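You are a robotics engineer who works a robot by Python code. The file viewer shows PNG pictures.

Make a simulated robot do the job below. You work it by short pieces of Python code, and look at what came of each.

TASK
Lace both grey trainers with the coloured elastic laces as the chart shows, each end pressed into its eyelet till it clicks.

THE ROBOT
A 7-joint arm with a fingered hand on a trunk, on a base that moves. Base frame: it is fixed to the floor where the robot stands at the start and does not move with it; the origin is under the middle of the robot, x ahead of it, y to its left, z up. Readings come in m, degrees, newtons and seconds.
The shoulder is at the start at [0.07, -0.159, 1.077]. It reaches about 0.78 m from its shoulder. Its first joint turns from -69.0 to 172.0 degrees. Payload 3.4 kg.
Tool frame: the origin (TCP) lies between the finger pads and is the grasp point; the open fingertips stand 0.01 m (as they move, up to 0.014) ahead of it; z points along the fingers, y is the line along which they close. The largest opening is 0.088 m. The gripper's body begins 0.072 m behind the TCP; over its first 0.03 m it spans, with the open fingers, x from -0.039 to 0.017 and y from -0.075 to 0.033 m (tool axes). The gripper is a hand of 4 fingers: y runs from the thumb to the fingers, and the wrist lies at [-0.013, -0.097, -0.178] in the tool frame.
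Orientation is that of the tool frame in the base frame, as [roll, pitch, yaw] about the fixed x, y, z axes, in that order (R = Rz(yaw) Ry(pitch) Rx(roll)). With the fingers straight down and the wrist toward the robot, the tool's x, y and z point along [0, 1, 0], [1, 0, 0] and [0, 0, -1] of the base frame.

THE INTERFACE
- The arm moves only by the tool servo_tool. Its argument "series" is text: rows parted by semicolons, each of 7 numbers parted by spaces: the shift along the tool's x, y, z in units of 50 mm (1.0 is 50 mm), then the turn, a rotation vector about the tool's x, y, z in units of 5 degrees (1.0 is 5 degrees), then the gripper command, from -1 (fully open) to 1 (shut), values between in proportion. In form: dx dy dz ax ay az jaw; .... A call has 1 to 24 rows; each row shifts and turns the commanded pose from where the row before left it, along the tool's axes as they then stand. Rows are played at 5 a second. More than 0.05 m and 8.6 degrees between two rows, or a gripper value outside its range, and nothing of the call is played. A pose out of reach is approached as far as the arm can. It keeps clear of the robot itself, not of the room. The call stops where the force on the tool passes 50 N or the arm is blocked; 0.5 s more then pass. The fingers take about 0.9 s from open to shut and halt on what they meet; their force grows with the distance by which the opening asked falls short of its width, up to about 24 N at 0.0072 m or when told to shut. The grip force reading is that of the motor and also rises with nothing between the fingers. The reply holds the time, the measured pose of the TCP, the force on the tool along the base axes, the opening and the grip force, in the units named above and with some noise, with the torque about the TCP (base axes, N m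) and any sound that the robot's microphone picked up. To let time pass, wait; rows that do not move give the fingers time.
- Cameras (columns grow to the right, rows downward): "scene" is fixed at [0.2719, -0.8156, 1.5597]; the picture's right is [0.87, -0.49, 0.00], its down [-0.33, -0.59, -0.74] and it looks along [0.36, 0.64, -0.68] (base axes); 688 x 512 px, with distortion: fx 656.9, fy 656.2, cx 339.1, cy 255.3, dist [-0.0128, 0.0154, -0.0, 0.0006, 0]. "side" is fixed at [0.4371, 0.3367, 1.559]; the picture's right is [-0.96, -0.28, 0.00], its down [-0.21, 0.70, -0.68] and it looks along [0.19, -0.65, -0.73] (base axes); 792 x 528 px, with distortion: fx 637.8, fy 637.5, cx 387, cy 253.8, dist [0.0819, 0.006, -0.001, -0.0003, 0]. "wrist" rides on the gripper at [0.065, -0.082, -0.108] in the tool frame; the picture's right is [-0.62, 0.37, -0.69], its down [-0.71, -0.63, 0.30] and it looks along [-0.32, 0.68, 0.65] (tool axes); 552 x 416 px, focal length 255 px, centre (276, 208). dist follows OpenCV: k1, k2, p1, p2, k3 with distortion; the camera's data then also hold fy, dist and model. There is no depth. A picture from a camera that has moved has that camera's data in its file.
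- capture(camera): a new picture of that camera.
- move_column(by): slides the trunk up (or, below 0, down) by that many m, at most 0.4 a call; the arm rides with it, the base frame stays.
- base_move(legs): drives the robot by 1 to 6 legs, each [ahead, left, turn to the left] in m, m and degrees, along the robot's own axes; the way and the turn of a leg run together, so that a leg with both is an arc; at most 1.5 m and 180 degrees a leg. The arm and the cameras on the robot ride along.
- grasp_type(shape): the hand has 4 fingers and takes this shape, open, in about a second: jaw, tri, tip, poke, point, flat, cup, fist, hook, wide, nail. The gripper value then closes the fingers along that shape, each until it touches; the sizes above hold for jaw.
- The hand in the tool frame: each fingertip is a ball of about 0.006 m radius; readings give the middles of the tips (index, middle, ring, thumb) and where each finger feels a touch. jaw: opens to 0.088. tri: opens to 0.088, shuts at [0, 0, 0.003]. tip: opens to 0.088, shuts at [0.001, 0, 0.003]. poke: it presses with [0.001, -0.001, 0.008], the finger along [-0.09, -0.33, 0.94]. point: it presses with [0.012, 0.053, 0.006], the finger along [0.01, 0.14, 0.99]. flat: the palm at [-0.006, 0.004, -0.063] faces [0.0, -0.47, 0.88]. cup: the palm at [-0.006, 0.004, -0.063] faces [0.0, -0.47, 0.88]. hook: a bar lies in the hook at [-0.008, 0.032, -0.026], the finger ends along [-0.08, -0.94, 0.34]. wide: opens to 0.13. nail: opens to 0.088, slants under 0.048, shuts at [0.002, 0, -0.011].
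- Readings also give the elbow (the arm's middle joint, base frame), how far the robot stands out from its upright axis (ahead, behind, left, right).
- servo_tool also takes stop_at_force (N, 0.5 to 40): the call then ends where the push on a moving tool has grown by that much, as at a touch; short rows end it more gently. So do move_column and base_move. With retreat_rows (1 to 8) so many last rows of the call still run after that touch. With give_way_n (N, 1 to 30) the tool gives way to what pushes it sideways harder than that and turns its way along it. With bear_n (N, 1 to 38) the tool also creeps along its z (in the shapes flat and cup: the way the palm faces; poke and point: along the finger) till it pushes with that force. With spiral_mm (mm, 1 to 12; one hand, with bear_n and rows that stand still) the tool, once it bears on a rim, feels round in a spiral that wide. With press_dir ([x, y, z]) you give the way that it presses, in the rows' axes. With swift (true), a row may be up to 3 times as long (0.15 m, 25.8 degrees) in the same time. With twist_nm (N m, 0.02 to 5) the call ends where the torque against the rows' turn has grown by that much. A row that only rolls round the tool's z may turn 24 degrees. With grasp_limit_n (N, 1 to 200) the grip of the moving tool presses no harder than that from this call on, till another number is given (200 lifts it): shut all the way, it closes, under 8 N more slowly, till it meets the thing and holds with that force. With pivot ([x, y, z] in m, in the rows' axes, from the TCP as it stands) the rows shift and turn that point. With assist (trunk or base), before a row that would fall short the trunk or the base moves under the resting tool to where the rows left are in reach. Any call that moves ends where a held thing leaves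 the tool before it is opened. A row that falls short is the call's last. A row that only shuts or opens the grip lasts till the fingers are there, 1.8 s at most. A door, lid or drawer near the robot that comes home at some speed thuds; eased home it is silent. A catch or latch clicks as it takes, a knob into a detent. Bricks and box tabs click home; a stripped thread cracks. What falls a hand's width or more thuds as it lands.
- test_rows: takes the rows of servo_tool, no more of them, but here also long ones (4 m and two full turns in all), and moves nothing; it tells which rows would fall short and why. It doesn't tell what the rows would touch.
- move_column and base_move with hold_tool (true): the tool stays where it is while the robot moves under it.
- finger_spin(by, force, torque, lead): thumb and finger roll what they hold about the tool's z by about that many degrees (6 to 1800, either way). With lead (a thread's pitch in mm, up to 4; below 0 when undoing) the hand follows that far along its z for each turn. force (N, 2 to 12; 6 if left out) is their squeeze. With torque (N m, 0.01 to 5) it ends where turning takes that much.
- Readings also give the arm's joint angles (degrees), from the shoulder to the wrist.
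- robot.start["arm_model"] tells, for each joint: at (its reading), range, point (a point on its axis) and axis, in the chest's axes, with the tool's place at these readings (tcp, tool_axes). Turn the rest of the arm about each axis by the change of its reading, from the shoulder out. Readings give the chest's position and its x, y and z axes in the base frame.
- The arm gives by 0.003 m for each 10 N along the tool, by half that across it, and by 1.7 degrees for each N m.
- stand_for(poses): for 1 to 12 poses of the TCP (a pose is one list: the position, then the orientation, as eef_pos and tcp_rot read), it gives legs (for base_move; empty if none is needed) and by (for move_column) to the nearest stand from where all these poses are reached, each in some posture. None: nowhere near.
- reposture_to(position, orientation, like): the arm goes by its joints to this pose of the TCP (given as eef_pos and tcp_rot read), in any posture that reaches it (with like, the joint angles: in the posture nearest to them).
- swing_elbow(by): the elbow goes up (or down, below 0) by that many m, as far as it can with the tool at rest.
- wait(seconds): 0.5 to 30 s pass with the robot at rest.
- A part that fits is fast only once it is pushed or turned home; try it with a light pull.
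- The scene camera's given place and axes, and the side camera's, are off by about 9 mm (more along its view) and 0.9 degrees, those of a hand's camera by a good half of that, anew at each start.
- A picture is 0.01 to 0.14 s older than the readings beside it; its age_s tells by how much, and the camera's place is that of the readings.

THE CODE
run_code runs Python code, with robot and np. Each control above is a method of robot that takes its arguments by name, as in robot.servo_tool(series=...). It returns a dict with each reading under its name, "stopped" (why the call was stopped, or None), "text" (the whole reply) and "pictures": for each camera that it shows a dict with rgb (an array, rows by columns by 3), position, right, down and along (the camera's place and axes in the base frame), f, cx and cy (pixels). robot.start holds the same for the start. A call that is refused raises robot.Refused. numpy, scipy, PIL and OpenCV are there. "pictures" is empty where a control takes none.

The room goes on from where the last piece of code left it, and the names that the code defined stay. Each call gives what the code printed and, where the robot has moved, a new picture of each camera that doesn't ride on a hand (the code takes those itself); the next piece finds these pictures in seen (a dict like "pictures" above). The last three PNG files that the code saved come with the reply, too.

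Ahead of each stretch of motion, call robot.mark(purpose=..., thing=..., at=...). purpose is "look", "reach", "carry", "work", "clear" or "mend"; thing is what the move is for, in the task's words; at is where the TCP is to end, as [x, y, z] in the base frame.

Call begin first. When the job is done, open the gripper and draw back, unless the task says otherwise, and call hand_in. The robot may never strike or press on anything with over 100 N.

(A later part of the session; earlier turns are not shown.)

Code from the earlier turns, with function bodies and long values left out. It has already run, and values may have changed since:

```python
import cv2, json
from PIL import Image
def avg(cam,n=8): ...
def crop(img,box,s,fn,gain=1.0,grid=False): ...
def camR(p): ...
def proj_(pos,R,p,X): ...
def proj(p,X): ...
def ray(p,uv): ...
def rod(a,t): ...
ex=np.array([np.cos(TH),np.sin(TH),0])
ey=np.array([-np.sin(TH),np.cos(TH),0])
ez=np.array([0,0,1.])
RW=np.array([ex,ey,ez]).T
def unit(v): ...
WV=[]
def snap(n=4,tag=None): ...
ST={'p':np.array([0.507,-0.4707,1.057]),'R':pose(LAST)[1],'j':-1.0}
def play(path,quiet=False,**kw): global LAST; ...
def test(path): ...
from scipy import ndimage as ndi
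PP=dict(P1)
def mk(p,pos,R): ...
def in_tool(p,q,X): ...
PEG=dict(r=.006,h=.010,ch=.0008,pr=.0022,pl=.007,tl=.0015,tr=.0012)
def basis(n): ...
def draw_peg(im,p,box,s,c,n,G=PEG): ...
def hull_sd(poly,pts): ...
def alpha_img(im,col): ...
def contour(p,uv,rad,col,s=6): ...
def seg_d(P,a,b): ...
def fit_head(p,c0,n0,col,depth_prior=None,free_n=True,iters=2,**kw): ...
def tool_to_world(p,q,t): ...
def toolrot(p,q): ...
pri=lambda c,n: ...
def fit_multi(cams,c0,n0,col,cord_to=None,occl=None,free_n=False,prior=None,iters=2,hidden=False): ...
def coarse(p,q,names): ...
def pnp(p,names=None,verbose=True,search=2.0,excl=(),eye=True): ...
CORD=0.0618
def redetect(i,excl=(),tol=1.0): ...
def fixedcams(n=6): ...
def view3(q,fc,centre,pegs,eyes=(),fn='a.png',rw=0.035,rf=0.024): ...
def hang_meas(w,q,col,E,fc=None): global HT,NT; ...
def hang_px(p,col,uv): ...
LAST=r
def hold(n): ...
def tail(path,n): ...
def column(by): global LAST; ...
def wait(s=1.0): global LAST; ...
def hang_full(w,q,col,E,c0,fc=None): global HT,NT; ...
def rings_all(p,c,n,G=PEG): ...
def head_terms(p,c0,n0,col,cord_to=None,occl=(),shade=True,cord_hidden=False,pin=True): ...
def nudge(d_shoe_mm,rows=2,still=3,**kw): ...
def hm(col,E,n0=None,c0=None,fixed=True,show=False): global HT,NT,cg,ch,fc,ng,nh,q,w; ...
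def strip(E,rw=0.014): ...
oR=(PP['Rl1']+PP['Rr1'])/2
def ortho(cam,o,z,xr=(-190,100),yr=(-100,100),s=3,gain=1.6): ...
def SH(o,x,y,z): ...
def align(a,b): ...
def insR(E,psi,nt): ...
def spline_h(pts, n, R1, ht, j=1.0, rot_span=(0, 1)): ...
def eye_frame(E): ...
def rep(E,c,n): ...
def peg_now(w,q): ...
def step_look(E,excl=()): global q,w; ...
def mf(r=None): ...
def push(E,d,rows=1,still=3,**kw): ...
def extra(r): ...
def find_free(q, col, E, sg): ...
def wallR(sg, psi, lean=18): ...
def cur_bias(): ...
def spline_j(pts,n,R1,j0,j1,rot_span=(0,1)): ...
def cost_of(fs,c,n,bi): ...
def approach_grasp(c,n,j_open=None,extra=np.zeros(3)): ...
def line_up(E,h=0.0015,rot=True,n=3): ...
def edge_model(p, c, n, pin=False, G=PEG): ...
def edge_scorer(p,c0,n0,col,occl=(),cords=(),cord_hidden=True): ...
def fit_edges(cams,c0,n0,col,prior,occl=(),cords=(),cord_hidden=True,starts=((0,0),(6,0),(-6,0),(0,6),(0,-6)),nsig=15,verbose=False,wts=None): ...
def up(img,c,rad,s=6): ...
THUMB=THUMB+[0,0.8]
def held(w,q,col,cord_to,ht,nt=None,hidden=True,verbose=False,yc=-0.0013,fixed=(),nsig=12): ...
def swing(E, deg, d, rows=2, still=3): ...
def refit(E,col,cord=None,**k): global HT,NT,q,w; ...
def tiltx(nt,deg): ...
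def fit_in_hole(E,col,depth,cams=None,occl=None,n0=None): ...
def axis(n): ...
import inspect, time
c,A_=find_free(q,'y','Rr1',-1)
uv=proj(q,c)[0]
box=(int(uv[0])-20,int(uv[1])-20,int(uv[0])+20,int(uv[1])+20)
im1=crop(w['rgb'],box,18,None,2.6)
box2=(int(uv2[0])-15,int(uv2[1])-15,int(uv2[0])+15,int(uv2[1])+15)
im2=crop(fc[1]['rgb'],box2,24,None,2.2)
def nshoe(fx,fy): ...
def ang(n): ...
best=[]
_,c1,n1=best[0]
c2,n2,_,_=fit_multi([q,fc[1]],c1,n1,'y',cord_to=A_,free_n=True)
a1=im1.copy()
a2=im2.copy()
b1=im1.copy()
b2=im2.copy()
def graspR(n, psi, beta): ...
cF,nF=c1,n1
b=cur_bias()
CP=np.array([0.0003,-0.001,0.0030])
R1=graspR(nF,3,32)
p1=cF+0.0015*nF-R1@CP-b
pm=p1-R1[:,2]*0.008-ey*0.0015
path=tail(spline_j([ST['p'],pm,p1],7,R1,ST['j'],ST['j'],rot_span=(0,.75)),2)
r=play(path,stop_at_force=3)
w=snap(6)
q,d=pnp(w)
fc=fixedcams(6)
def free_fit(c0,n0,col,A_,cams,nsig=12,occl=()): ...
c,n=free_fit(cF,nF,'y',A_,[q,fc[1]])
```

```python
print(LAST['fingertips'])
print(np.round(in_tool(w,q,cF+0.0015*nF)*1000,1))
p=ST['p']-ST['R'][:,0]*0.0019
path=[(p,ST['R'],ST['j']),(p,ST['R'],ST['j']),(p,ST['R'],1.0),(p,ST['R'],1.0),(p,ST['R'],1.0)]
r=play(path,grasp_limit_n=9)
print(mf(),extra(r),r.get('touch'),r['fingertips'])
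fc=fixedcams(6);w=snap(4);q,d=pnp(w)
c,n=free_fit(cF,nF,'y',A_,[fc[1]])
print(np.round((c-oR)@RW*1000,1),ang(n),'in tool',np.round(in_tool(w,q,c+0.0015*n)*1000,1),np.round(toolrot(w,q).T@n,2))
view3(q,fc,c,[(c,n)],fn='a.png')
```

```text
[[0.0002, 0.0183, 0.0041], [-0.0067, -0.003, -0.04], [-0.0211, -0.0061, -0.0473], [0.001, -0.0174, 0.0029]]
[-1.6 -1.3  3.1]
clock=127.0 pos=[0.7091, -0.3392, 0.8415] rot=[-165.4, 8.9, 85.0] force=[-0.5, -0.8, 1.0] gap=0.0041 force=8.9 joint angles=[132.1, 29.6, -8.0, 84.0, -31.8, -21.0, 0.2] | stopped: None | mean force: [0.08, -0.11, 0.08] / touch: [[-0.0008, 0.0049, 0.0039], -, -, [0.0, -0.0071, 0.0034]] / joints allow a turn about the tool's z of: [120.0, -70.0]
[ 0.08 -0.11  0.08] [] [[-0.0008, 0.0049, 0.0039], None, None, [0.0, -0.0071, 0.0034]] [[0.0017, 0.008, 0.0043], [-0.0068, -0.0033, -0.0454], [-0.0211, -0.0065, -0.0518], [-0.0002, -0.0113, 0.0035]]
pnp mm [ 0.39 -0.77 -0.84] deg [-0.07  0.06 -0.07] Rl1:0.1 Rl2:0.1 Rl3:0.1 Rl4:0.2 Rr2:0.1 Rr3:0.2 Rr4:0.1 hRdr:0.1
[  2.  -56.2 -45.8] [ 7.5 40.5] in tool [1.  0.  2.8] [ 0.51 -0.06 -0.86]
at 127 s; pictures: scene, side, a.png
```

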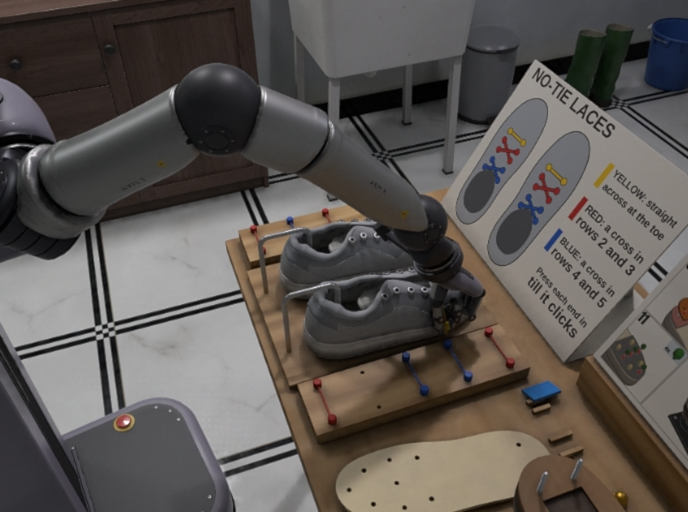

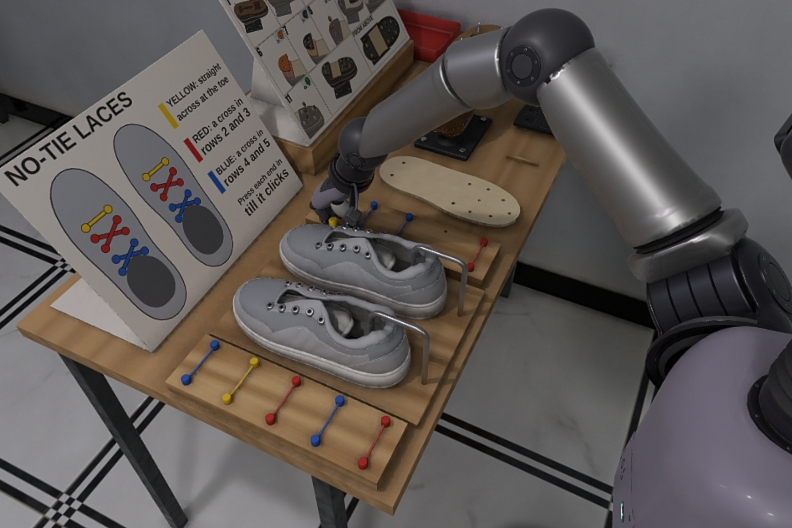

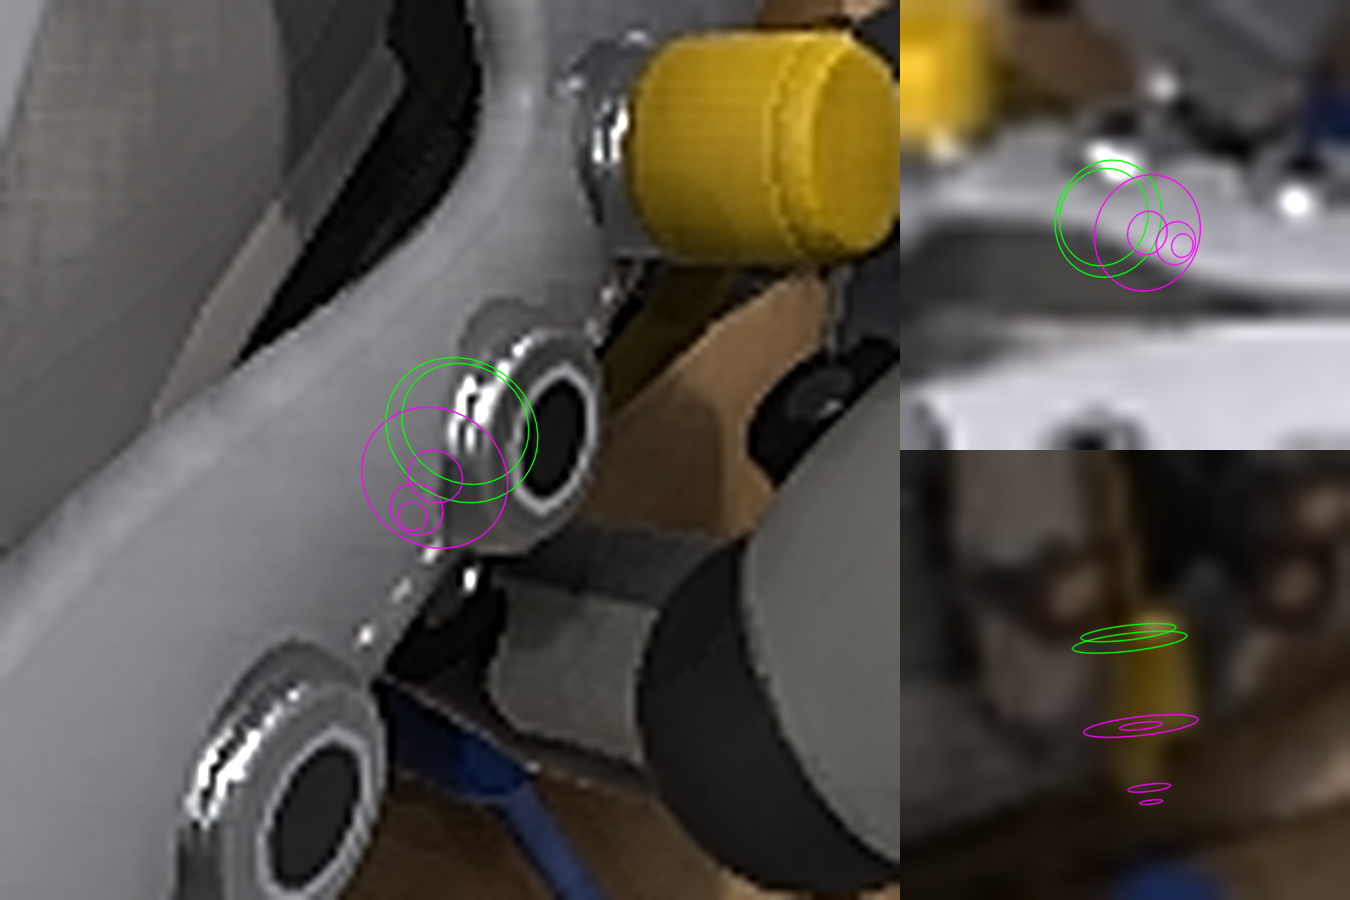

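```python
NT=unit(np.array([0.52,0,-0.855]));HT=np.array([0.001,-0.0012,0.003])-0.0015*NT
E='Rl1';R1=insR(E,-42,NT);b=cur_bias()
c0=ST['p']+ST['R']@HT
goal=PP[E]+axis(E)*0.020-np.array([0.0007,-0.0005,-0.0004])
pts=[c0,SH(oR,1,-60,-28),SH(oR,0,-58,2),SH(oR,0,-42,29),SH(oR,1,-10,36),SH(oR,3,14,30),goal]
path=tail(spline_h(pts,17,R1,HT,rot_span=(0.1,0.9)),1)
print(np.round([np.linalg.norm(p_+R_@HT-A_)*1000 for p_,R_,_ in path]))
print(test(path))
robot.mark(purpose='carry',thing='free end of the yellow lace',at=list(path[-1][0]))
r=play(path)
print(mf(),extra(r),r.get('touch'),r['fingertips'])
w=snap(6);q,d=pnp(w,excl=[E]);fc=fixedcams(6)
c,n,HT,NT=held(w,q,'y',A_,HT,NT,hidden=False,verbose=True,fixed=fc[:1]);rep(E,c,n)
view3(q,fc,c,[(c,n)],eyes=[E],fn='a.png',rw=0.025)
```

```text
[61. 58. 53. 48. 42. 37. 33. 31. 30. 30. 32. 37. 42. 45. 47. 49. 49. 49.]
every row is in reach
fingertips at the last pose, as now bent (base frame): [[0.73, -0.268, 0.901], [0.707, -0.278, 0.946], [0.693, -0.285, 0.948], [0.717, -0.254, 0.903]]
clock=130.8 pos=[0.724, -0.2618, 0.9044] rot=[-173.9, -19.8, 35.2] force=[-0.3, -0.5, -0.1] gap=0.0045 force=8.5 joint angles=[143.5, 8.3, -18.1, 105.8, -1.2, -1.2, 43.4] | stopped: None | touch: [[0.0017, 0.0053, 0.0047], -, -, [0.0006, -0.0071, 0.0027]] / joints allow a turn about the tool's z of: [140.0, -180.0]
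[-0.3 -0.5 -0.1] [] [[0.0017, 0.0053, 0.0047], None, None, [0.0006, -0.0071, 0.0027]] [[0.0027, 0.0081, 0.0045], [-0.0068, -0.0022, -0.0484], [-0.0213, -0.0041, -0.0558], [-0.0002, -0.0113, 0.0035]]
pnp mm [ 0.24 -0.81  1.05] deg [-0.01  0.09  0.06] Lr1:0.1 Lr2:0.0 Lr3:0.0 Rl2:0.1 Rl3:0.0 Rl4:0.1 Rr3:0.1 Rr4:0.0 Rr5:0.1 hRcl:2.2 hRcr:0.0
     -51.7 [ 0.6 -1.6  2.6] [25.5 12.5]
     -51.7 [ 0.6 -1.7  2.6] [25.3 12.4]
     -51.7 [ 0.6 -1.6  2.6] [25.6 12.4]
     -50.7 [ 0.5 -1.5  3.1] [25.5  5.2]
     -50.6 [ 0.4 -1.4  3.1] [25.5  4.9]
held in tool [ 0.9 -1.9  1.8] tilt [25.3 23.1]
Rl1 tip (eyelet axes) [-5.46  5.39 10.36] tilt [ 14.6 -17.2] centre [-2.2  1.5 22.3]
at 131 s; pictures: scene, side, a.png
```

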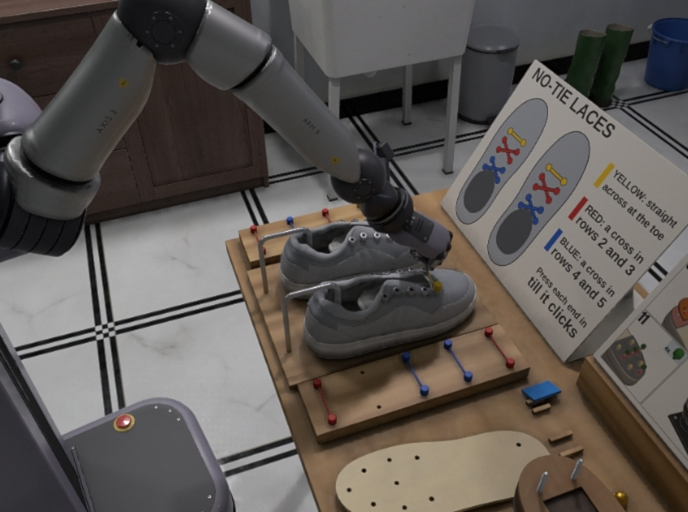

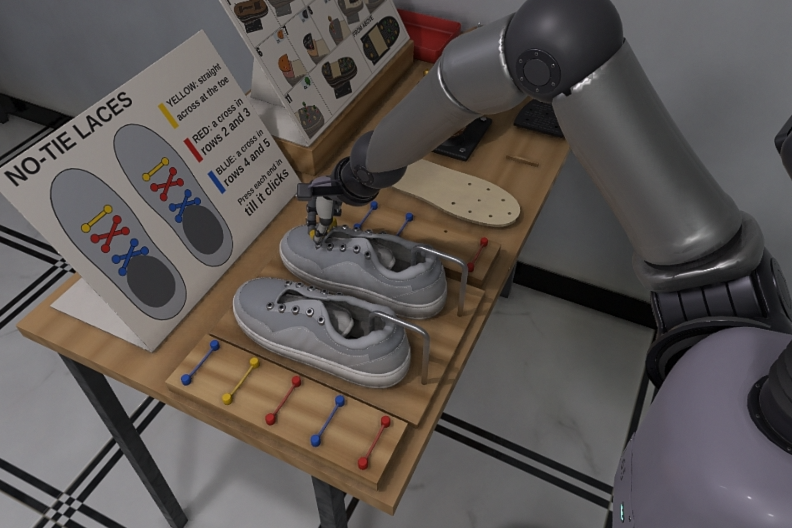

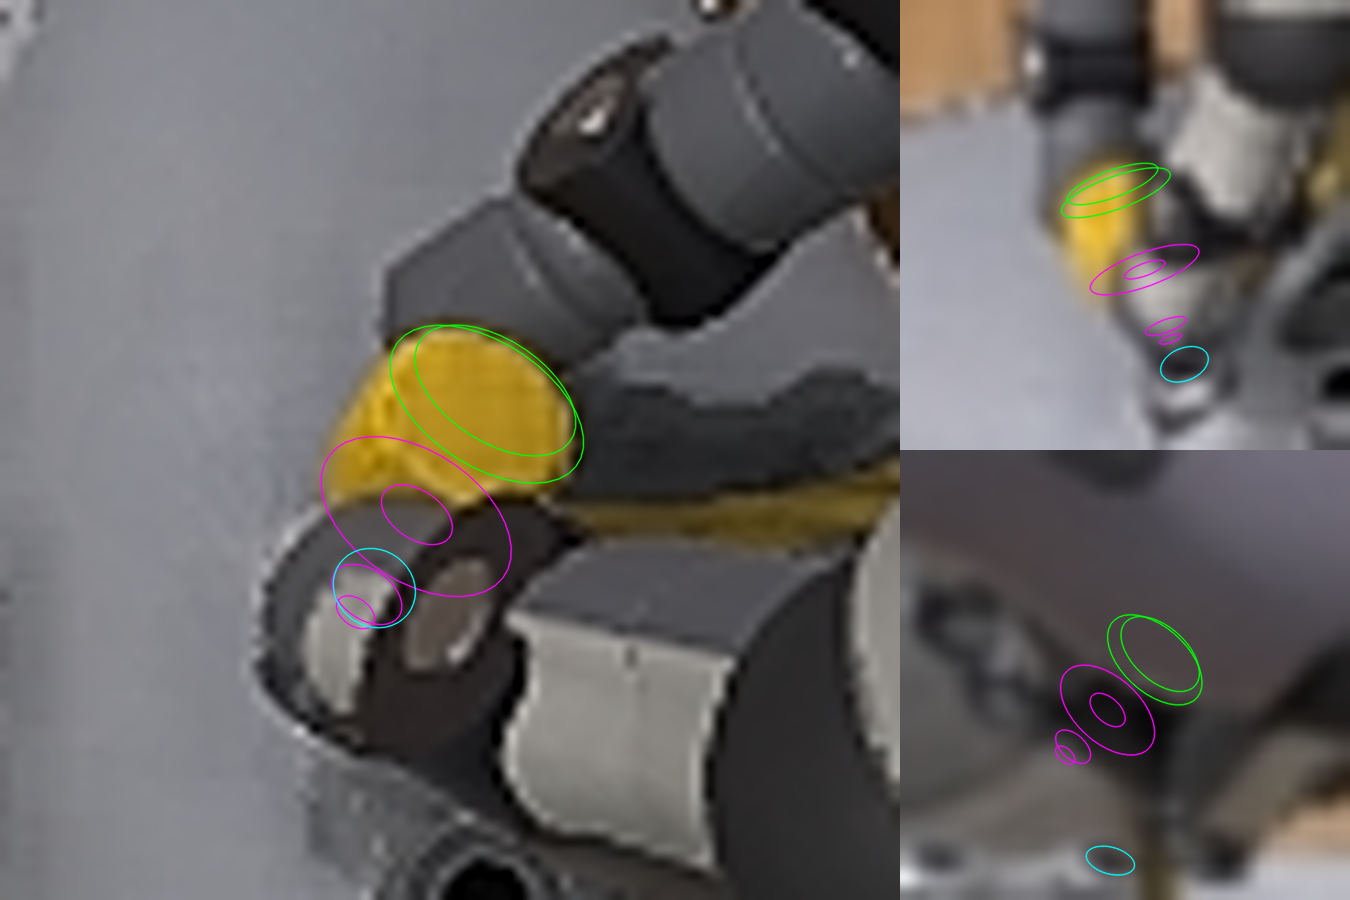

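```python
w=snap(10);q,d=pnp(w,excl=[E],verbose=False);fc=fixedcams(12)
Rt=toolrot(w,q);t0=tool_to_world(w,q,[0,0,0])
box=(244,240,280,276);s=14
im=crop(w['rgb'],box,s,None,1.3)
uv2=proj(fc[0],t0)[0];box2=(int(uv2[0])-13,int(uv2[1])-11,int(uv2[0])+15,int(uv2[1])+17);s2=18
im2=crop(fc[0]['rgb'],box2,s2,None,1.3)
cols=[np.vstack([im,im2])]
for ty in (0,10,20):
    nt=unit(np.array([np.sin(np.radians(26)),np.sin(np.radians(ty)),-np.sqrt(1-np.sin(np.radians(26))**2-np.sin(np.radians(ty))**2)]))
    def pri(c,n):
        ct=Rt.T@(c-t0);return [(ct[1]+0.0013+(Rt.T@n)[1]*0.0015)/0.0004,((Rt.T@n)[1]-nt[1])/0.01]
    c,n,res_=fit_edges([q],t0+Rt@np.array([.0006,-.0015,.003]),Rt@nt,'y',pri,occl=[THUMB],cords=[A_],cord_hidden=True,starts=((0,0),(4,0),(-4,0)))
    print(ty,round(res_[0][0],2),np.round(Rt.T@(c-t0)*1000,1),np.round(np.degrees(np.arcsin(Rt.T@n))[:2],1))
    a=im.copy();draw_peg(a,q,box,s,c,n);b_=im2.copy();draw_peg(b_,fc[0],box2,s2,c,n);cols.append(np.vstack([a,b_]))
Image.fromarray(np.hstack(cols)).save('a.png')
```

```text
0 -33.5 [ 0.2 -1.3  3.3] [26.7  0. ]
10 -35.25 [ 0.5 -1.6  2.7] [24.9 10.1]
20 -38.14 [ 0.8 -1.8  2.2] [22.1 20. ]
at 131 s; pictures: none, as the robot has not moved
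```

View a.png

```text
The path a.png is not an absolute path, it should start with `/`. Maybe you meant /a.png?
```

```python
import os;print(os.getcwd())
Image.fromarray(np.hstack(cols)).resize((1512,756)).save('b.png')
```

```text
/workdir/runs/start0
at 131 s; pictures: b.png
```

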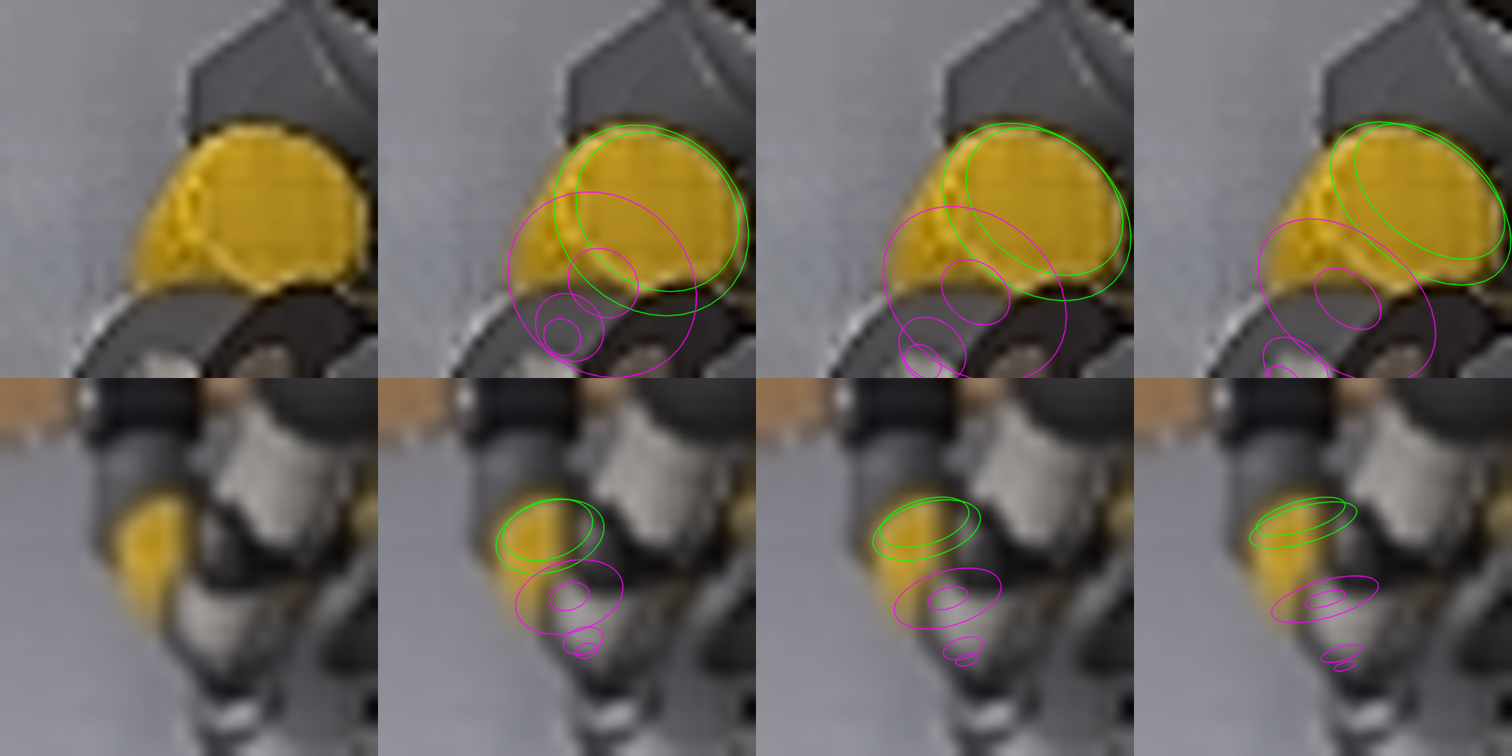

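```python
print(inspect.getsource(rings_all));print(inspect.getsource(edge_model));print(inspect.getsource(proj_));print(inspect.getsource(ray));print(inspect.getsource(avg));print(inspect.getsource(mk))
for k_,v_ in list(globals().items()):
    if k_.isupper() and isinstance(v_,(list,tuple,np.ndarray,float)) and np.size(v_)<30 if k_ not in('WV','VIEWS','CV') and k_.isupper() and not isinstance(v_,(dict,set)) else False: print(k_,v_)
wc=WV[-4];qc,_=pnp(wc)
uv=proj(qc,PP['Rr1']+0.0056*axis('Rr1'))[0];box=(int(uv[0])-28,int(uv[1])-24,int(uv[0])+28,int(uv[1])+24)
a=crop(wc['rgb'],box,13,None,1.3)
Cc=(wc['rgb'][...,0]+wc['rgb'][...,1])/2-wc['rgb'][...,2]
b_=crop(np.dstack([Cc]*3),box,13,None,1.8)
Image.fromarray(np.hstack([a,b_])).save('c1.png')
```

```text
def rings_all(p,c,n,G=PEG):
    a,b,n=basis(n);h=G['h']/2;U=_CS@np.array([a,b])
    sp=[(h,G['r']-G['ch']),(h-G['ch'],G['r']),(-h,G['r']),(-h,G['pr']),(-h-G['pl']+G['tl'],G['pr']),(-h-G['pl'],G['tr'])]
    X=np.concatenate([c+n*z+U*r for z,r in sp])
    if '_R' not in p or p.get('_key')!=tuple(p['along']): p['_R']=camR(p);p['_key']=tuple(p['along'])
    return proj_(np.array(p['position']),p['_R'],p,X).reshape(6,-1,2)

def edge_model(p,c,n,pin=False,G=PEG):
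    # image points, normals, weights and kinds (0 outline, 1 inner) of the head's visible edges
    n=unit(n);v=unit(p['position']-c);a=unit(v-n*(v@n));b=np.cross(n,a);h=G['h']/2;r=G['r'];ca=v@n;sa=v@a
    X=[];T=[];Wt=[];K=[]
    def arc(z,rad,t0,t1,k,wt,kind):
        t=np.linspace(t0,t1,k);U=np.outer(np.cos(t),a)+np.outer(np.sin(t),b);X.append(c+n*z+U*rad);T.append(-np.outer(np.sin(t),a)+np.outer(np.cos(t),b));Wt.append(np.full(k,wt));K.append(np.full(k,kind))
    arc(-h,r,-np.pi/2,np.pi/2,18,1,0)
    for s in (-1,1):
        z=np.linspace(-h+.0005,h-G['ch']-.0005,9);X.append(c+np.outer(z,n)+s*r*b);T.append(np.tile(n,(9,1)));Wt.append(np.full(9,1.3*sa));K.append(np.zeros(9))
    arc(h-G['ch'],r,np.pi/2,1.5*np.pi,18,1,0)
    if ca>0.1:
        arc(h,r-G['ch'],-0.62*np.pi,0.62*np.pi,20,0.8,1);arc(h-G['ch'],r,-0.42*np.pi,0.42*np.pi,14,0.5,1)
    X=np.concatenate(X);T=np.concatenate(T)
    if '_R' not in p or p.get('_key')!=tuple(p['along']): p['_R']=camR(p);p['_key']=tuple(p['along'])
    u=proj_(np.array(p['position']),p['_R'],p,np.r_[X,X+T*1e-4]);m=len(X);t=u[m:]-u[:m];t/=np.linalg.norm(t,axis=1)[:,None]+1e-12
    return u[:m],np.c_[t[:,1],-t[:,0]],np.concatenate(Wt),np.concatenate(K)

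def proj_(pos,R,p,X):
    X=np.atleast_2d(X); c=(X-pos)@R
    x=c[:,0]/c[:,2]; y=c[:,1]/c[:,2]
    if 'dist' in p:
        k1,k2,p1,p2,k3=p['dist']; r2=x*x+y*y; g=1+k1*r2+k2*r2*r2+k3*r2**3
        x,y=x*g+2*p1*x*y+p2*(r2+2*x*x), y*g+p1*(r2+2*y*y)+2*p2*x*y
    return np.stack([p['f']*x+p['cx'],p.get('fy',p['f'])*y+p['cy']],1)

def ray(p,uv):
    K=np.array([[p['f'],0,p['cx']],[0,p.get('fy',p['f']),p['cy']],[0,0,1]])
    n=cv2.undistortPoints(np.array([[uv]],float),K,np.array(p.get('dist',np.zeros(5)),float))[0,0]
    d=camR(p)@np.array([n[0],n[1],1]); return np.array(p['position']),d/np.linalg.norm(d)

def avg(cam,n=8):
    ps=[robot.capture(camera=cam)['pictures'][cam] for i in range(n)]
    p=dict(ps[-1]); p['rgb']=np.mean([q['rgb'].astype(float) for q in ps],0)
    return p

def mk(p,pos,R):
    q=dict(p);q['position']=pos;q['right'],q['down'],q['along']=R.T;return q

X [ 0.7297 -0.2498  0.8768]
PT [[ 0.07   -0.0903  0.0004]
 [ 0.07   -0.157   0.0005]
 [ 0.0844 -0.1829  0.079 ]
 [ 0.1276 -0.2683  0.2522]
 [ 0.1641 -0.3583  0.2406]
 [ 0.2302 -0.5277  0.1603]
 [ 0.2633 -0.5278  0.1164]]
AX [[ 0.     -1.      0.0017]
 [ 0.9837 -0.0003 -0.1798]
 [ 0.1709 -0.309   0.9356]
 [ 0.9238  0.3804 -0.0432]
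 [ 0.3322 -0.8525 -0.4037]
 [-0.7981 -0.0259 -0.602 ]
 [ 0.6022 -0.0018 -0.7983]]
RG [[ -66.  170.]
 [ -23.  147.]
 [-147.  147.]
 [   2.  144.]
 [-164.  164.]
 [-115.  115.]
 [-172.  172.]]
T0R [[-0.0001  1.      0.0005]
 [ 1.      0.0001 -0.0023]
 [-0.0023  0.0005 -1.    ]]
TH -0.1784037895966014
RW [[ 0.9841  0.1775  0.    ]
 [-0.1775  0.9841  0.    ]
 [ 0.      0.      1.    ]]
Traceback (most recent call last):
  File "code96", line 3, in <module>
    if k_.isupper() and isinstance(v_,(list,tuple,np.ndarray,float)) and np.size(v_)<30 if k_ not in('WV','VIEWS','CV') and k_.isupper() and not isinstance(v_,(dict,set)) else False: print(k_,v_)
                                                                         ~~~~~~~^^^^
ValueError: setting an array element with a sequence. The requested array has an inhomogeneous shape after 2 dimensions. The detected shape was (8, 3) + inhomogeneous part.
at 131 s; pictures: none, as the robot has not moved
```

```python
print(PEG)
wc=WV[-4];qc,_=pnp(wc)
uv=proj(qc,PP['Rr1']+0.0056*axis('Rr1'))[0];box=(int(uv[0])-28,int(uv[1])-24,int(uv[0])+28,int(uv[1])+24)
a=crop(wc['rgb'],box,13,None,1.3)
Cc=(wc['rgb'][...,0]+wc['rgb'][...,1])/2-wc['rgb'][...,2]
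b_=crop(np.dstack([Cc]*3),box,13,None,1.8)
Image.fromarray(np.hstack([a,b_])).save('c1.png')
try:
    import numba;print('numba')
except Exception as e: print(e)
print(os.cpu_count())
```

```text
{'r': 0.0059, 'h': 0.0098, 'ch': 0.001, 'pr': 0.0022, 'pl': 0.008, 'tl': 0.0015, 'tr': 0.0012}
pnp mm [ 1.    0.43 -0.69] deg [-0.1   0.08 -0.09] Rl1:0.1 Rl2:0.1 Rl3:0.1 Rl4:0.3 Rr2:0.0 Rr3:0.2 Rr4:0.1 hRdr:0.0
No module named 'numba'
2
at 131 s; pictures: c1.png
```

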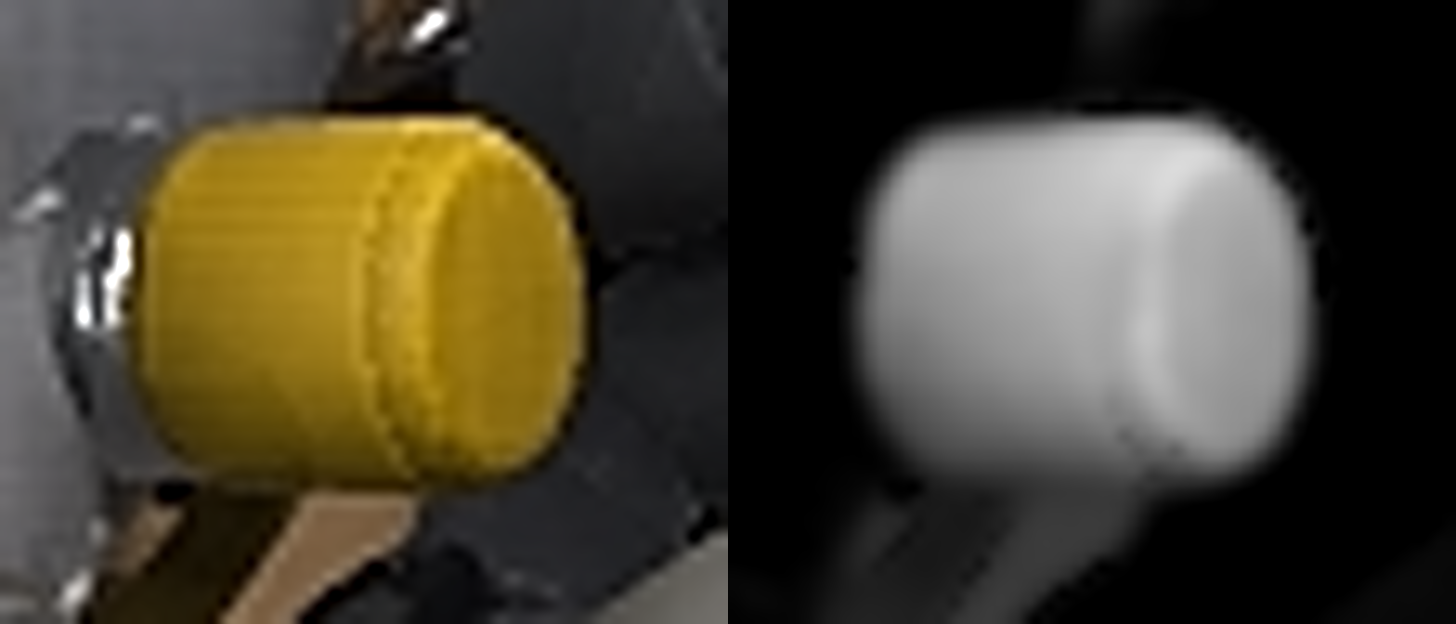

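```python
GEO=dict(r=0.0059,h=0.0098,ch=0.001,cr=0.001,pr=0.0022,pl=0.008,cordr=0.0016)
PSF={'wrist':[0.55,0.8,1.2,0.9],'side':[0.7,0.3,1.5,1.1],'scene':[0.9,0.1,1.5,1.2]}  # luma sigma, sharpen, its sigma, chroma sigma
def camname(p): return 'wrist' if 'dist' not in p else ('side' if p['rgb'].shape[1]==792 else 'scene')
def rays_grid(p,x0,y0,W,H,ss):
    u=x0+(np.arange(W*ss)+.5)/ss;v=y0+(np.arange(H*ss)+.5)/ss;U,V=np.meshgrid(u,v)
    U=U+((np.arange(H*ss)*0.618)%1-.5)[:,None]/ss;V=V+((np.arange(W*ss)*0.618)%1-.5)[None,:]/ss
    K=np.array([[p['f'],0,p['cx']],[0,p.get('fy',p['f']),p['cy']],[0,0,1]])
    nn=cv2.undistortPoints(np.c_[U.ravel(),V.ravel()][:,None,:],K,np.array(p.get('dist',np.zeros(5)),float))[:,0]
    D=np.c_[nn,np.ones(len(nn))]@camR(p).T;return D/np.linalg.norm(D,axis=1)[:,None]
def hit_cyl(O,D,c,n,r,z0,z1):
    o=O-c;oz=o@n;op=o-oz*n;dz=D@n;a=np.maximum(1-dz*dz,1e-9);b=D@op;dis=b*b-a*(op@op-r*r);sq=np.sqrt(np.maximum(dis,0))
    t0=(-b-sq)/a;t1=(-b+sq)/a;dz_=np.where(np.abs(dz)<1e-9,1e-9,dz);ta=(z0-oz)/dz_;tb=(z1-oz)/dz_;tn=np.minimum(ta,tb);tf=np.maximum(ta,tb)
    te=np.maximum(t0,tn);tx=np.minimum(t1,tf);return np.where((dis>0)&(te<tx),te,np.inf),tx,t0>tn
def hit_cone(O,D,c,n,z0,r0,z1,r1):
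    k=(r1-r0)/(z1-z0);o=O-c;oz=o@n;op=o-oz*n;dz=D@n;ro=r0+k*(oz-z0)
    a=1-dz*dz-k*k*dz*dz;a=np.where(np.abs(a)<1e-9,1e-9,a);b=D@op-k*ro*dz;cc=op@op-ro*ro;dis=b*b-a*cc;sq=np.sqrt(np.maximum(dis,0));t=(-b-sq)/a;z=oz+t*dz
    return np.where((dis>0)&(z>=min(z0,z1))&(z<=max(z0,z1)),t,np.inf),k
def hit_caps(O,D,a,b,r):
    n=unit(b-a);L=np.linalg.norm(b-a);t,_,_=hit_cyl(O,D,a,n,r,0,L)
    for c in (a,b):
        o=O-c;bb=D@o;dis=bb*bb-(o@o-r*r);t=np.minimum(t,np.where(dis>0,-bb-np.sqrt(np.maximum(dis,0)),np.inf))
    return t
def raycast(O,D,c,n,cord_to,G=GEO,pin=True):
    h=G['h']/2;T=[]
    t,_,sd=hit_cyl(O,D,c,n,G['r'],-h,h-G['ch']);T.append(t)
    t,k=hit_cone(O,D,c,n,h-G['ch'],G['r'],h,G['r']-G['cr']);T.append(t)
    t,_,_=hit_cyl(O,D,c,n,G['r']-G['cr'],h-1e-4,h);T.append(t)
    if pin:
        t,_,_=hit_cyl(O,D,c,n,G['pr'],-h-G['pl']+.0015,-h);t2,_=hit_cone(O,D,c,n,-h-G['pl'],.0012,-h-G['pl']+.0015,G['pr']);T.append(np.minimum(t,t2))
    else: T.append(np.full(len(D),np.inf))
    if cord_to is not None: m=unit(cord_to-c);t,_,_=hit_cyl(O,D,c,m,G['cordr'],0,0.05);T.append(t)
    T=np.array(T);kind=np.argmin(T,0);t=T.min(0);hit=np.isfinite(t);kind[~hit]=-1
    P=O+D*np.where(hit,t,0)[:,None]-c;rad=P-np.outer(P@n,n);rad/=np.linalg.norm(rad,axis=1)[:,None]+1e-12
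    N=rad.copy();N[(kind==0)&~sd]=-n;s=kind==1;N[s]=(rad[s]-k*n)/np.sqrt(1+k*k);N[kind==2]=n
    if cord_to is not None: s=kind==4;rr=P[s]-np.outer(P[s]@m,m);N[s]=rr/G['cordr']
    return kind,N,t
def kmat(n,ss,sg):
    x=(np.arange(n*ss)+.5)/ss;K=np.exp(-.5*((np.arange(n)[:,None]+.5-x[None,:])/sg)**2);return K/K.sum(1)[:,None]
FCH=np.array([-0.46,1,-0.54]);LUM=np.array([.299,.587,.114])
class Shot:
    def __init__(s,p,c0,n0,col,cord_to,occl=(),caps=(),pin=True,ss=4,psf=None,wood=False):
        s.p=p;s.O=np.array(p['position'],float);s.cord=cord_to;s.pin=pin;s.ss=ss;s.col=col
        uv=proj(p,c0-n0*0.002)[0];k=p['f']/((c0-s.O)@camR(p))[2];rad=int(k*0.0115+4);H,W=p['rgb'].shape[:2]
        s.x0=int(np.clip(uv[0]-rad,0,W-2*rad));s.y0=int(np.clip(uv[1]-rad,0,H-2*rad));s.n=2*rad;s.k=k
        s.D=rays_grid(p,s.x0,s.y0,s.n,s.n,ss);s.im=p['rgb'][s.y0:s.y0+s.n,s.x0:s.x0+s.n].astype(float)
        s.Y=s.im@LUM;F=FCH*3 if wood else np.array({'y':[.5,.5,-1],'r':[1,-.5,-.5],'b':[-.5,-.5,1]}[col]);s.C=s.im@F
        s.setpsf(psf or PSF[camname(p)]);s.occl=occl;s.caps=caps;s.prep(c0,n0)
    def setpsf(s,psf):
        s.a=psf[1];s.K1=kmat(s.n,s.ss,psf[0]);s.K2=kmat(s.n,s.ss,np.hypot(psf[0],psf[2]));s.Kc=kmat(s.n,s.ss,psf[3])
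    def prep(s,c,n,G=GEO):
        kind,N,t=raycast(s.O,s.D,c,n,s.cord,G,s.pin);m=s.n*s.ss;kind=kind.reshape(m,m);ss=s.ss
        U,V=np.meshgrid(s.x0+np.arange(s.n)+.5,s.y0+np.arange(s.n)+.5);pc=np.c_[U.ravel(),V.ravel()]
        dpix=lambda M:ndi.distance_transform_edt(~M)[ss//2::ss,ss//2::ss]/ss if M.any() else np.full((s.n,s.n),99.)
        dh=dpix((kind>=0)&(kind<4));da=dpix(kind>=0);do=np.full((s.n,s.n),99.)
        for poly in s.occl: do=np.minimum(do,hull_sd(poly,pc).reshape(s.n,s.n))
        dep=(c-s.O)@unit(c-s.O)
        for a,b,r in s.caps:
            tc=hit_caps(s.O,s.D,a,b,r);tt=np.where(np.isfinite(t),t,dep);do=np.minimum(do,dpix((tc<tt).reshape(m,m)))
        s.wY=((dh<2.2)*np.clip(do-0.8,0,1)).ravel();s.wC=((dh<2.8)*np.clip(do-1.3,0,1)).ravel()
        out=da>1.7;idx=ndi.distance_transform_edt(~out,return_distances=False,return_indices=True)
        up_=lambda Z:np.kron(ndi.gaussian_filter(Z[tuple(idx)],0.6),np.ones((ss,ss)))
        s.BY=up_(s.Y);s.BC=up_(np.minimum(s.C,np.percentile(s.C[out],80)) if out.any() else s.C*0)
        s.edge=(dpix(kind<0)<1.2).ravel();ins=(dh==0).ravel()&(s.wY>.5)
        s.sY=0.035*max(np.median(s.Y.ravel()[ins]) if ins.any() else 50,20)+1.0;s.sC=0.035*max(abs(np.median(s.C.ravel()[ins])) if ins.any() else 50,20)+1.0
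        s.rw=[np.ones(s.n*s.n),np.ones(s.n*s.n)];s.nvis=ins.sum()
    def res(s,c,n,G=GEO,show=False,rew=False):
        kind,N,t=raycast(s.O,s.D,c,n,s.cord,G,s.pin);m=s.n*s.ss;N=N@camR(s.p);hd=(kind>=0)&(kind<3);x,y,z=N.T
        B=[hd*1.,hd*x,hd*y,hd*(z+.7),hd*x*y,hd*(x*x-y*y),hd*x*z,hd*y*z,kind==2,kind==1,kind==3,kind==4,(kind==4)*x,(kind==4)*y]
        lam=np.array([.01,.1,.1,.2,.6,.6,.6,.6,.5,.7,.05,.05,.3,.3]);B=np.array(B,np.float32).reshape(-1,m,m);bg=(kind<0).reshape(m,m);out=[];ims=[]
        for ch,(Z,Bg,wt,sg) in enumerate(((s.Y,s.BY,s.wY,s.sY),(s.C,s.BC,s.wC,s.sC))):
            A=np.concatenate([B,(Bg*bg)[None]])
            A=(s.Kc@A@s.Kc.T) if ch else (1+s.a)*(s.K1@A@s.K1.T)-s.a*(s.K2@A@s.K2.T)
            A=A.reshape(len(A),-1);tg=Z.ravel()-A[-1];A=A[:-1].T;w_=wt*(np.where(s.edge,.5,1) if ch==0 else 1);ww=w_*s.rw[ch]
            Aw=A*ww[:,None];co=np.linalg.solve(Aw.T@Aw+np.diag(lam**2),Aw.T@(tg*ww));e=(A@co-tg)*w_/sg
            if rew: s.rw[ch]=1/np.sqrt(1+(e/1.5)**2)
            e=e[wt>0];out.append(np.sign(e)*1.5*np.sqrt(np.log1p((e/1.5)**2)));out.append(co*lam/sg)
            if show: ims.append((Z,(Z.ravel()+(A@co-tg)*(wt>0)).reshape(Z.shape),((A@co-tg)*w_).reshape(Z.shape)))
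        return ims if show else np.concatenate(out)
def gn(f,x0,steps,iters=8,hook=None,tol=0.15):
    x=np.array(x0,float);steps=np.array(steps,float)
    for it in range(iters):
        if hook: hook(x)
        r=f(x);J=np.array([(f(x+np.eye(len(x))[i]*steps[i])-f(x-np.eye(len(x))[i]*steps[i]))/2 for i in range(len(x))]).T
        dx=-np.linalg.solve(J.T@J+0.02*np.eye(len(x)),J.T@r);dx*=min(1,8/np.abs(dx).max());best=(r@r,0)
        for a in (2,1,.4):
            r2=f(x+a*dx*steps)
            if r2@r2<best[0]: best=(r2@r2,a)
        x=x+best[1]*dx*steps
        if np.abs(best[1]*dx).max()<tol: break
    return x,best[0],np.linalg.inv(J.T@J+1e-6*np.eye(len(x)))*np.outer(steps,steps)
def show_shot(s,c,n,sz=260):
    rows=[]
    for Z,M,e in s.res(c,n,show=True):
        g=230/max(np.abs(Z).max(),1);rows+= [np.abs(Z)*g,np.abs(M)*g,128+e*g*4]
    return np.hstack([cv2.resize(np.clip(a,0,255).astype(np.uint8),(sz,sz),interpolation=cv2.INTER_NEAREST) for a in rows])
c0=PP['Rr1']+0.0056*axis('Rr1');n0=axis('Rr1');a_,b_,_=basis(n0)
S=Shot(qc,c0,n0,'y',cF,pin=False,ss=3)
t_=time.time()
def un(x): return c0+x[:3]/1000,unit(n0+np.radians(x[3])*a_+np.radians(x[4])*b_),dict(GEO,h=x[5]/1000,ch=x[6]/1000,cr=x[7]/1000)
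def f(x):
    S.setpsf(x[8:12]);return S.res(*un(x))
x=[0,0,0,0,0,9.8,1,1,.55,.8,1.2,.9]
for k in range(2):
    x,cost,Cv=gn(f,x,[.08]*3+[.7,.7,.08,.08,.08,.03,.06,.08,.04],hook=lambda x:S.res(*un(x),rew=True));print(np.round(x,2),cost,time.time()-t_);S.prep(*un(x))
print(np.round(np.sqrt(np.diag(Cv)),2))
Image.fromarray(show_shot(S,*un(x)[:2])).save('c2.png')
```

```text
[ 0.16  0.21  0.19  0.3   1.25  9.91  1.44  1.22  0.4   1.36 -0.3   1.17] 3655.778722744511 7.822955846786499
[ 0.15  0.24  0.23  0.53  1.14  9.89  1.44  1.22  0.43  1.35 -0.35  1.17] 3566.128271506582 10.886576175689697
[ 0.02  0.03  0.03  0.2   0.18  0.02  0.04  0.02  0.27 10.45  1.16  0.02]
at 131 s; pictures: c2.png
```

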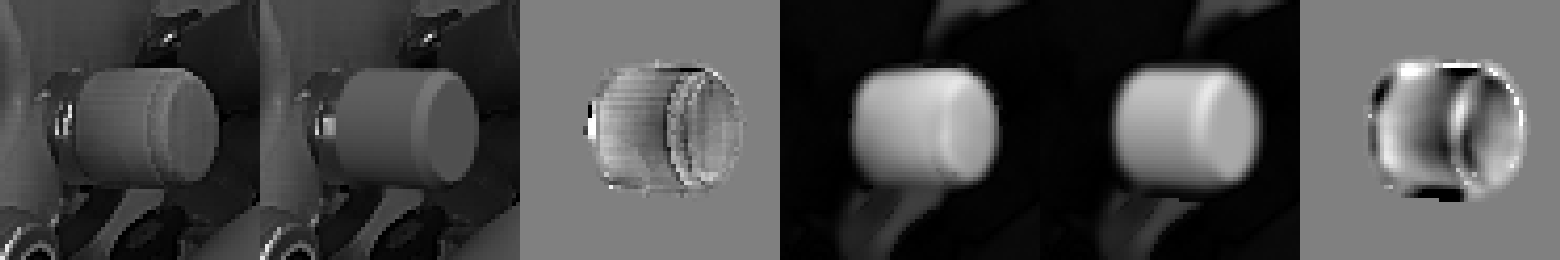

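```python
GEO.update(h=0.0099,ch=0.00135,cr=0.0012);PSF['wrist']=[0.5,0.5,1.0,1.15]
def finger_caps(w,q,r=0.0066):
    ft=np.array(LAST['fingertips']);W_=lambda t:tool_to_world(w,q,t)
    return [(W_(ft[3]),W_(ft[3]+np.array([0,-0.006,-0.024])),r+0.0005),(W_(ft[0]),W_(ft[0]+np.array([0.001,0.012,-0.018])),r)]
def fit_shots(shots,c0,n0,prior,starts=((0,0),),verbose=False,wts=None,shift=0.15):
    a_,b_,n0=basis(n0);res=[];wts=wts or [1]*len(shots);fx=[i for i,s in enumerate(shots) if 'dist' in s.p];nf=len(fx)
    def un(x): return c0+x[:3]/1000,unit(n0+np.radians(x[3])*a_+np.radians(x[4])*b_)
    def offs(x,i):
        if i not in fx: return 0
        k=5+2*fx.index(i);p=shots[i].p;return (np.array(p['right'])*x[k]+np.array(p['down'])*x[k+1])/1000
    def f(x,**k):
        c,n=un(x);return np.concatenate([s.res(c+offs(x,i),n,**k)*wt*0.4 for i,(s,wt) in enumerate(zip(shots,wts))]+[np.array(prior(c,n)),x[5:]/0.5])
    steps=[.1,.1,.1,1,1]+[.15]*(2*nf)
    for st in starts:
        x=np.array([0,0,0,*st]+[0]*(2*nf),float)
        for k in range(2):
            for i,s in enumerate(shots): s.prep(un(x)[0]+offs(x,i),un(x)[1])
            x,cost,Cv=gn(f,x,steps,iters=6,hook=lambda x:f(x,rew=True))
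        res.append([cost,x,Cv])
    xb=min(res,key=lambda r:r[0])[1]
    for i,s in enumerate(shots): s.prep(un(xb)[0]+offs(xb,i),un(xb)[1])
    for r_ in res:
        f(r_[1],rew=True);f(r_[1],rew=True);e=f(r_[1]);r_[0]=e@e
    res.sort(key=lambda r:r[0]);x=res[0][1];f(x,rew=True)
    return *un(x),[(r_[0],*un(r_[1])) for r_ in res],[offs(x,i) for i in range(len(shots))]
def held2(w,q,col,cord_to,ht,nt,fixed=(),starts=((0,0),(7,7),(-7,-7)),verbose=True,ysig=6,xsig=15,fn=None):
    Rt=toolrot(w,q);t0=tool_to_world(w,q,[0,0,0]);c0=t0+Rt@ht;n0=Rt@nt
    tc=LAST.get('touch');ft=np.array(LAST['fingertips']);yc=(ft[0][1]+ft[3][1])/2+0.0003
    def pri(c,n):
        ct=Rt.T@(c-t0);m=Rt.T@n;s=(ct[2]-0.0037)/max(-m[2],.5)
        return [(ct[1]+m[1]*s-yc)/0.0003,*((ct-ht)/0.002),np.degrees(m[1])/ysig,np.degrees(m[0]-nt[0])/xsig]
    shots=[Shot(q,c0,n0,col,cord_to,occl=[THUMB])]+[Shot(p,c0,n0,col,cord_to,caps=finger_caps(w,q)) for p in fixed]
    c,n,res,of=fit_shots(shots,c0,n0,pri,starts)
    if verbose:
        for r_ in res: print('    ',round(r_[0],1),np.round(Rt.T@(r_[1]-t0)*1000,2),np.round(np.degrees(np.arcsin(Rt.T@r_[2]))[:2],1))
    if fn: Image.fromarray(np.vstack([show_shot(s,c+o,n,220) for s,o in zip(shots,of)])).save(fn)
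    return c,n,Rt.T@(c-t0),Rt.T@n
t_=time.time()
nt0=unit(np.array([.45,0,-.89]));ht0=np.array([.0004,-.0014,.0032])
c,n,HT,NT=held2(w,q,'y',A_,ht0,nt0,fn='c3.png',ysig=30);print(time.time()-t_)
c,n,HT,NT=held2(w,q,'y',A_,ht0,nt0,fixed=fc[:1],fn='c4.png',ysig=30);print(time.time()-t_)
```

```text
82.1 [ 0.01 -1.15  3.4 ] [29.2 -3.6]
     83.6 [ 0.08 -1.27  3.23] [29.4 -0.8]
     84.0 [ 0.05 -1.24  3.23] [29.9  0.2]
9.341198205947876
     86.7 [ 0.13 -1.32  3.19] [29.6 -3.7]
     87.1 [ 0.15 -1.38  3.08] [29.8 -1.8]
     88.1 [ 0.01 -1.21  3.32] [29.4 -2.1]
26.606348991394043
at 131 s; pictures: c3.png, c4.png
```

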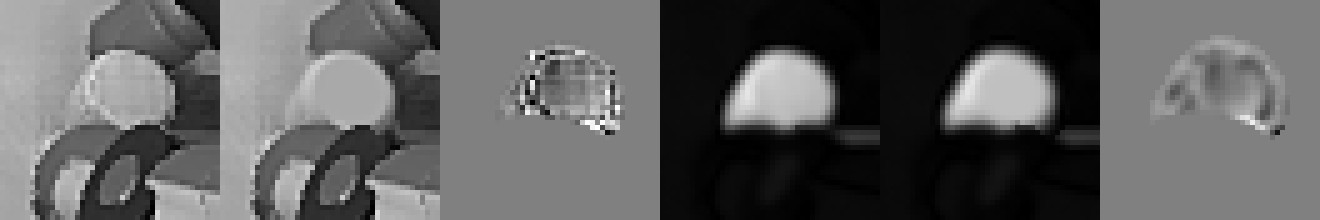

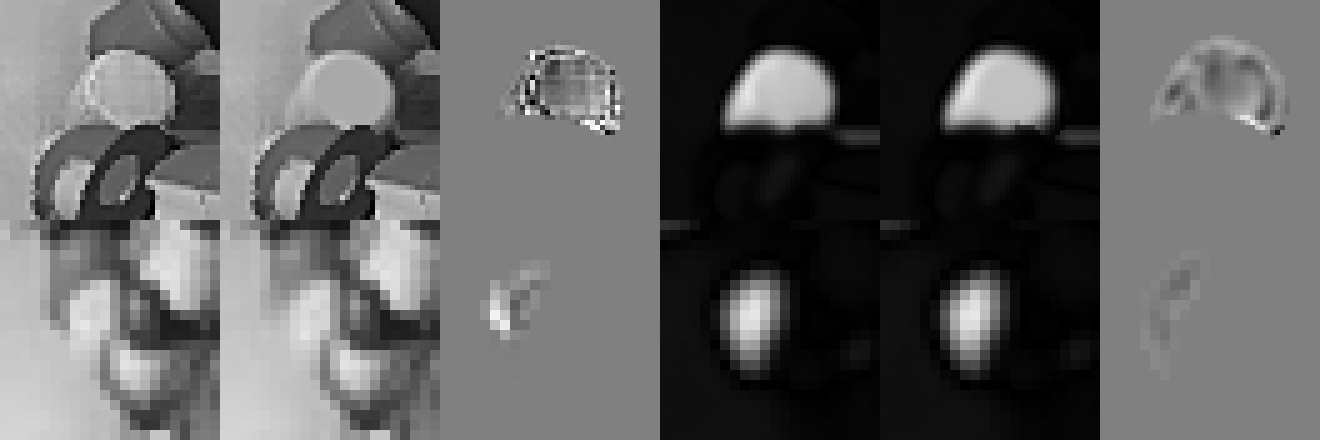

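```python
NT=unit(np.array([np.sin(np.radians(29.5)),np.sin(np.radians(-1.5)),-np.cos(np.radians(29.5))]));HT=np.array([.0001,-.0013,.00325])
rep(E,*peg_now(w,q))
robot.mark(purpose='work',thing='free end of the yellow lace, into the left toe eyelet',at=list(PP[E]+axis(E)*0.009))
r=line_up(E,h=0.0012);print(mf(),r['stopped'])
fr=[];step_look(E)
fc=fixedcams(8);c,n=peg_now(w,q);view3(q,fc,c,[(c,n)],eyes=[E],fn='a.png',rw=0.025,rf=0.02)
```

```text
Rl1 tip (eyelet axes) [-1.16  1.18  7.69] tilt [-2.3 -0.2] centre [-1.7  1.1 20.7]
[ 1.1 -0.4  0.4] None
Rl1 tip (eyelet axes) [ 0.18 -0.73  2.35] tilt [0.2 0.1] centre [ 0.2 -0.7 15.3]
at 132 s; pictures: scene, side, a.png
```

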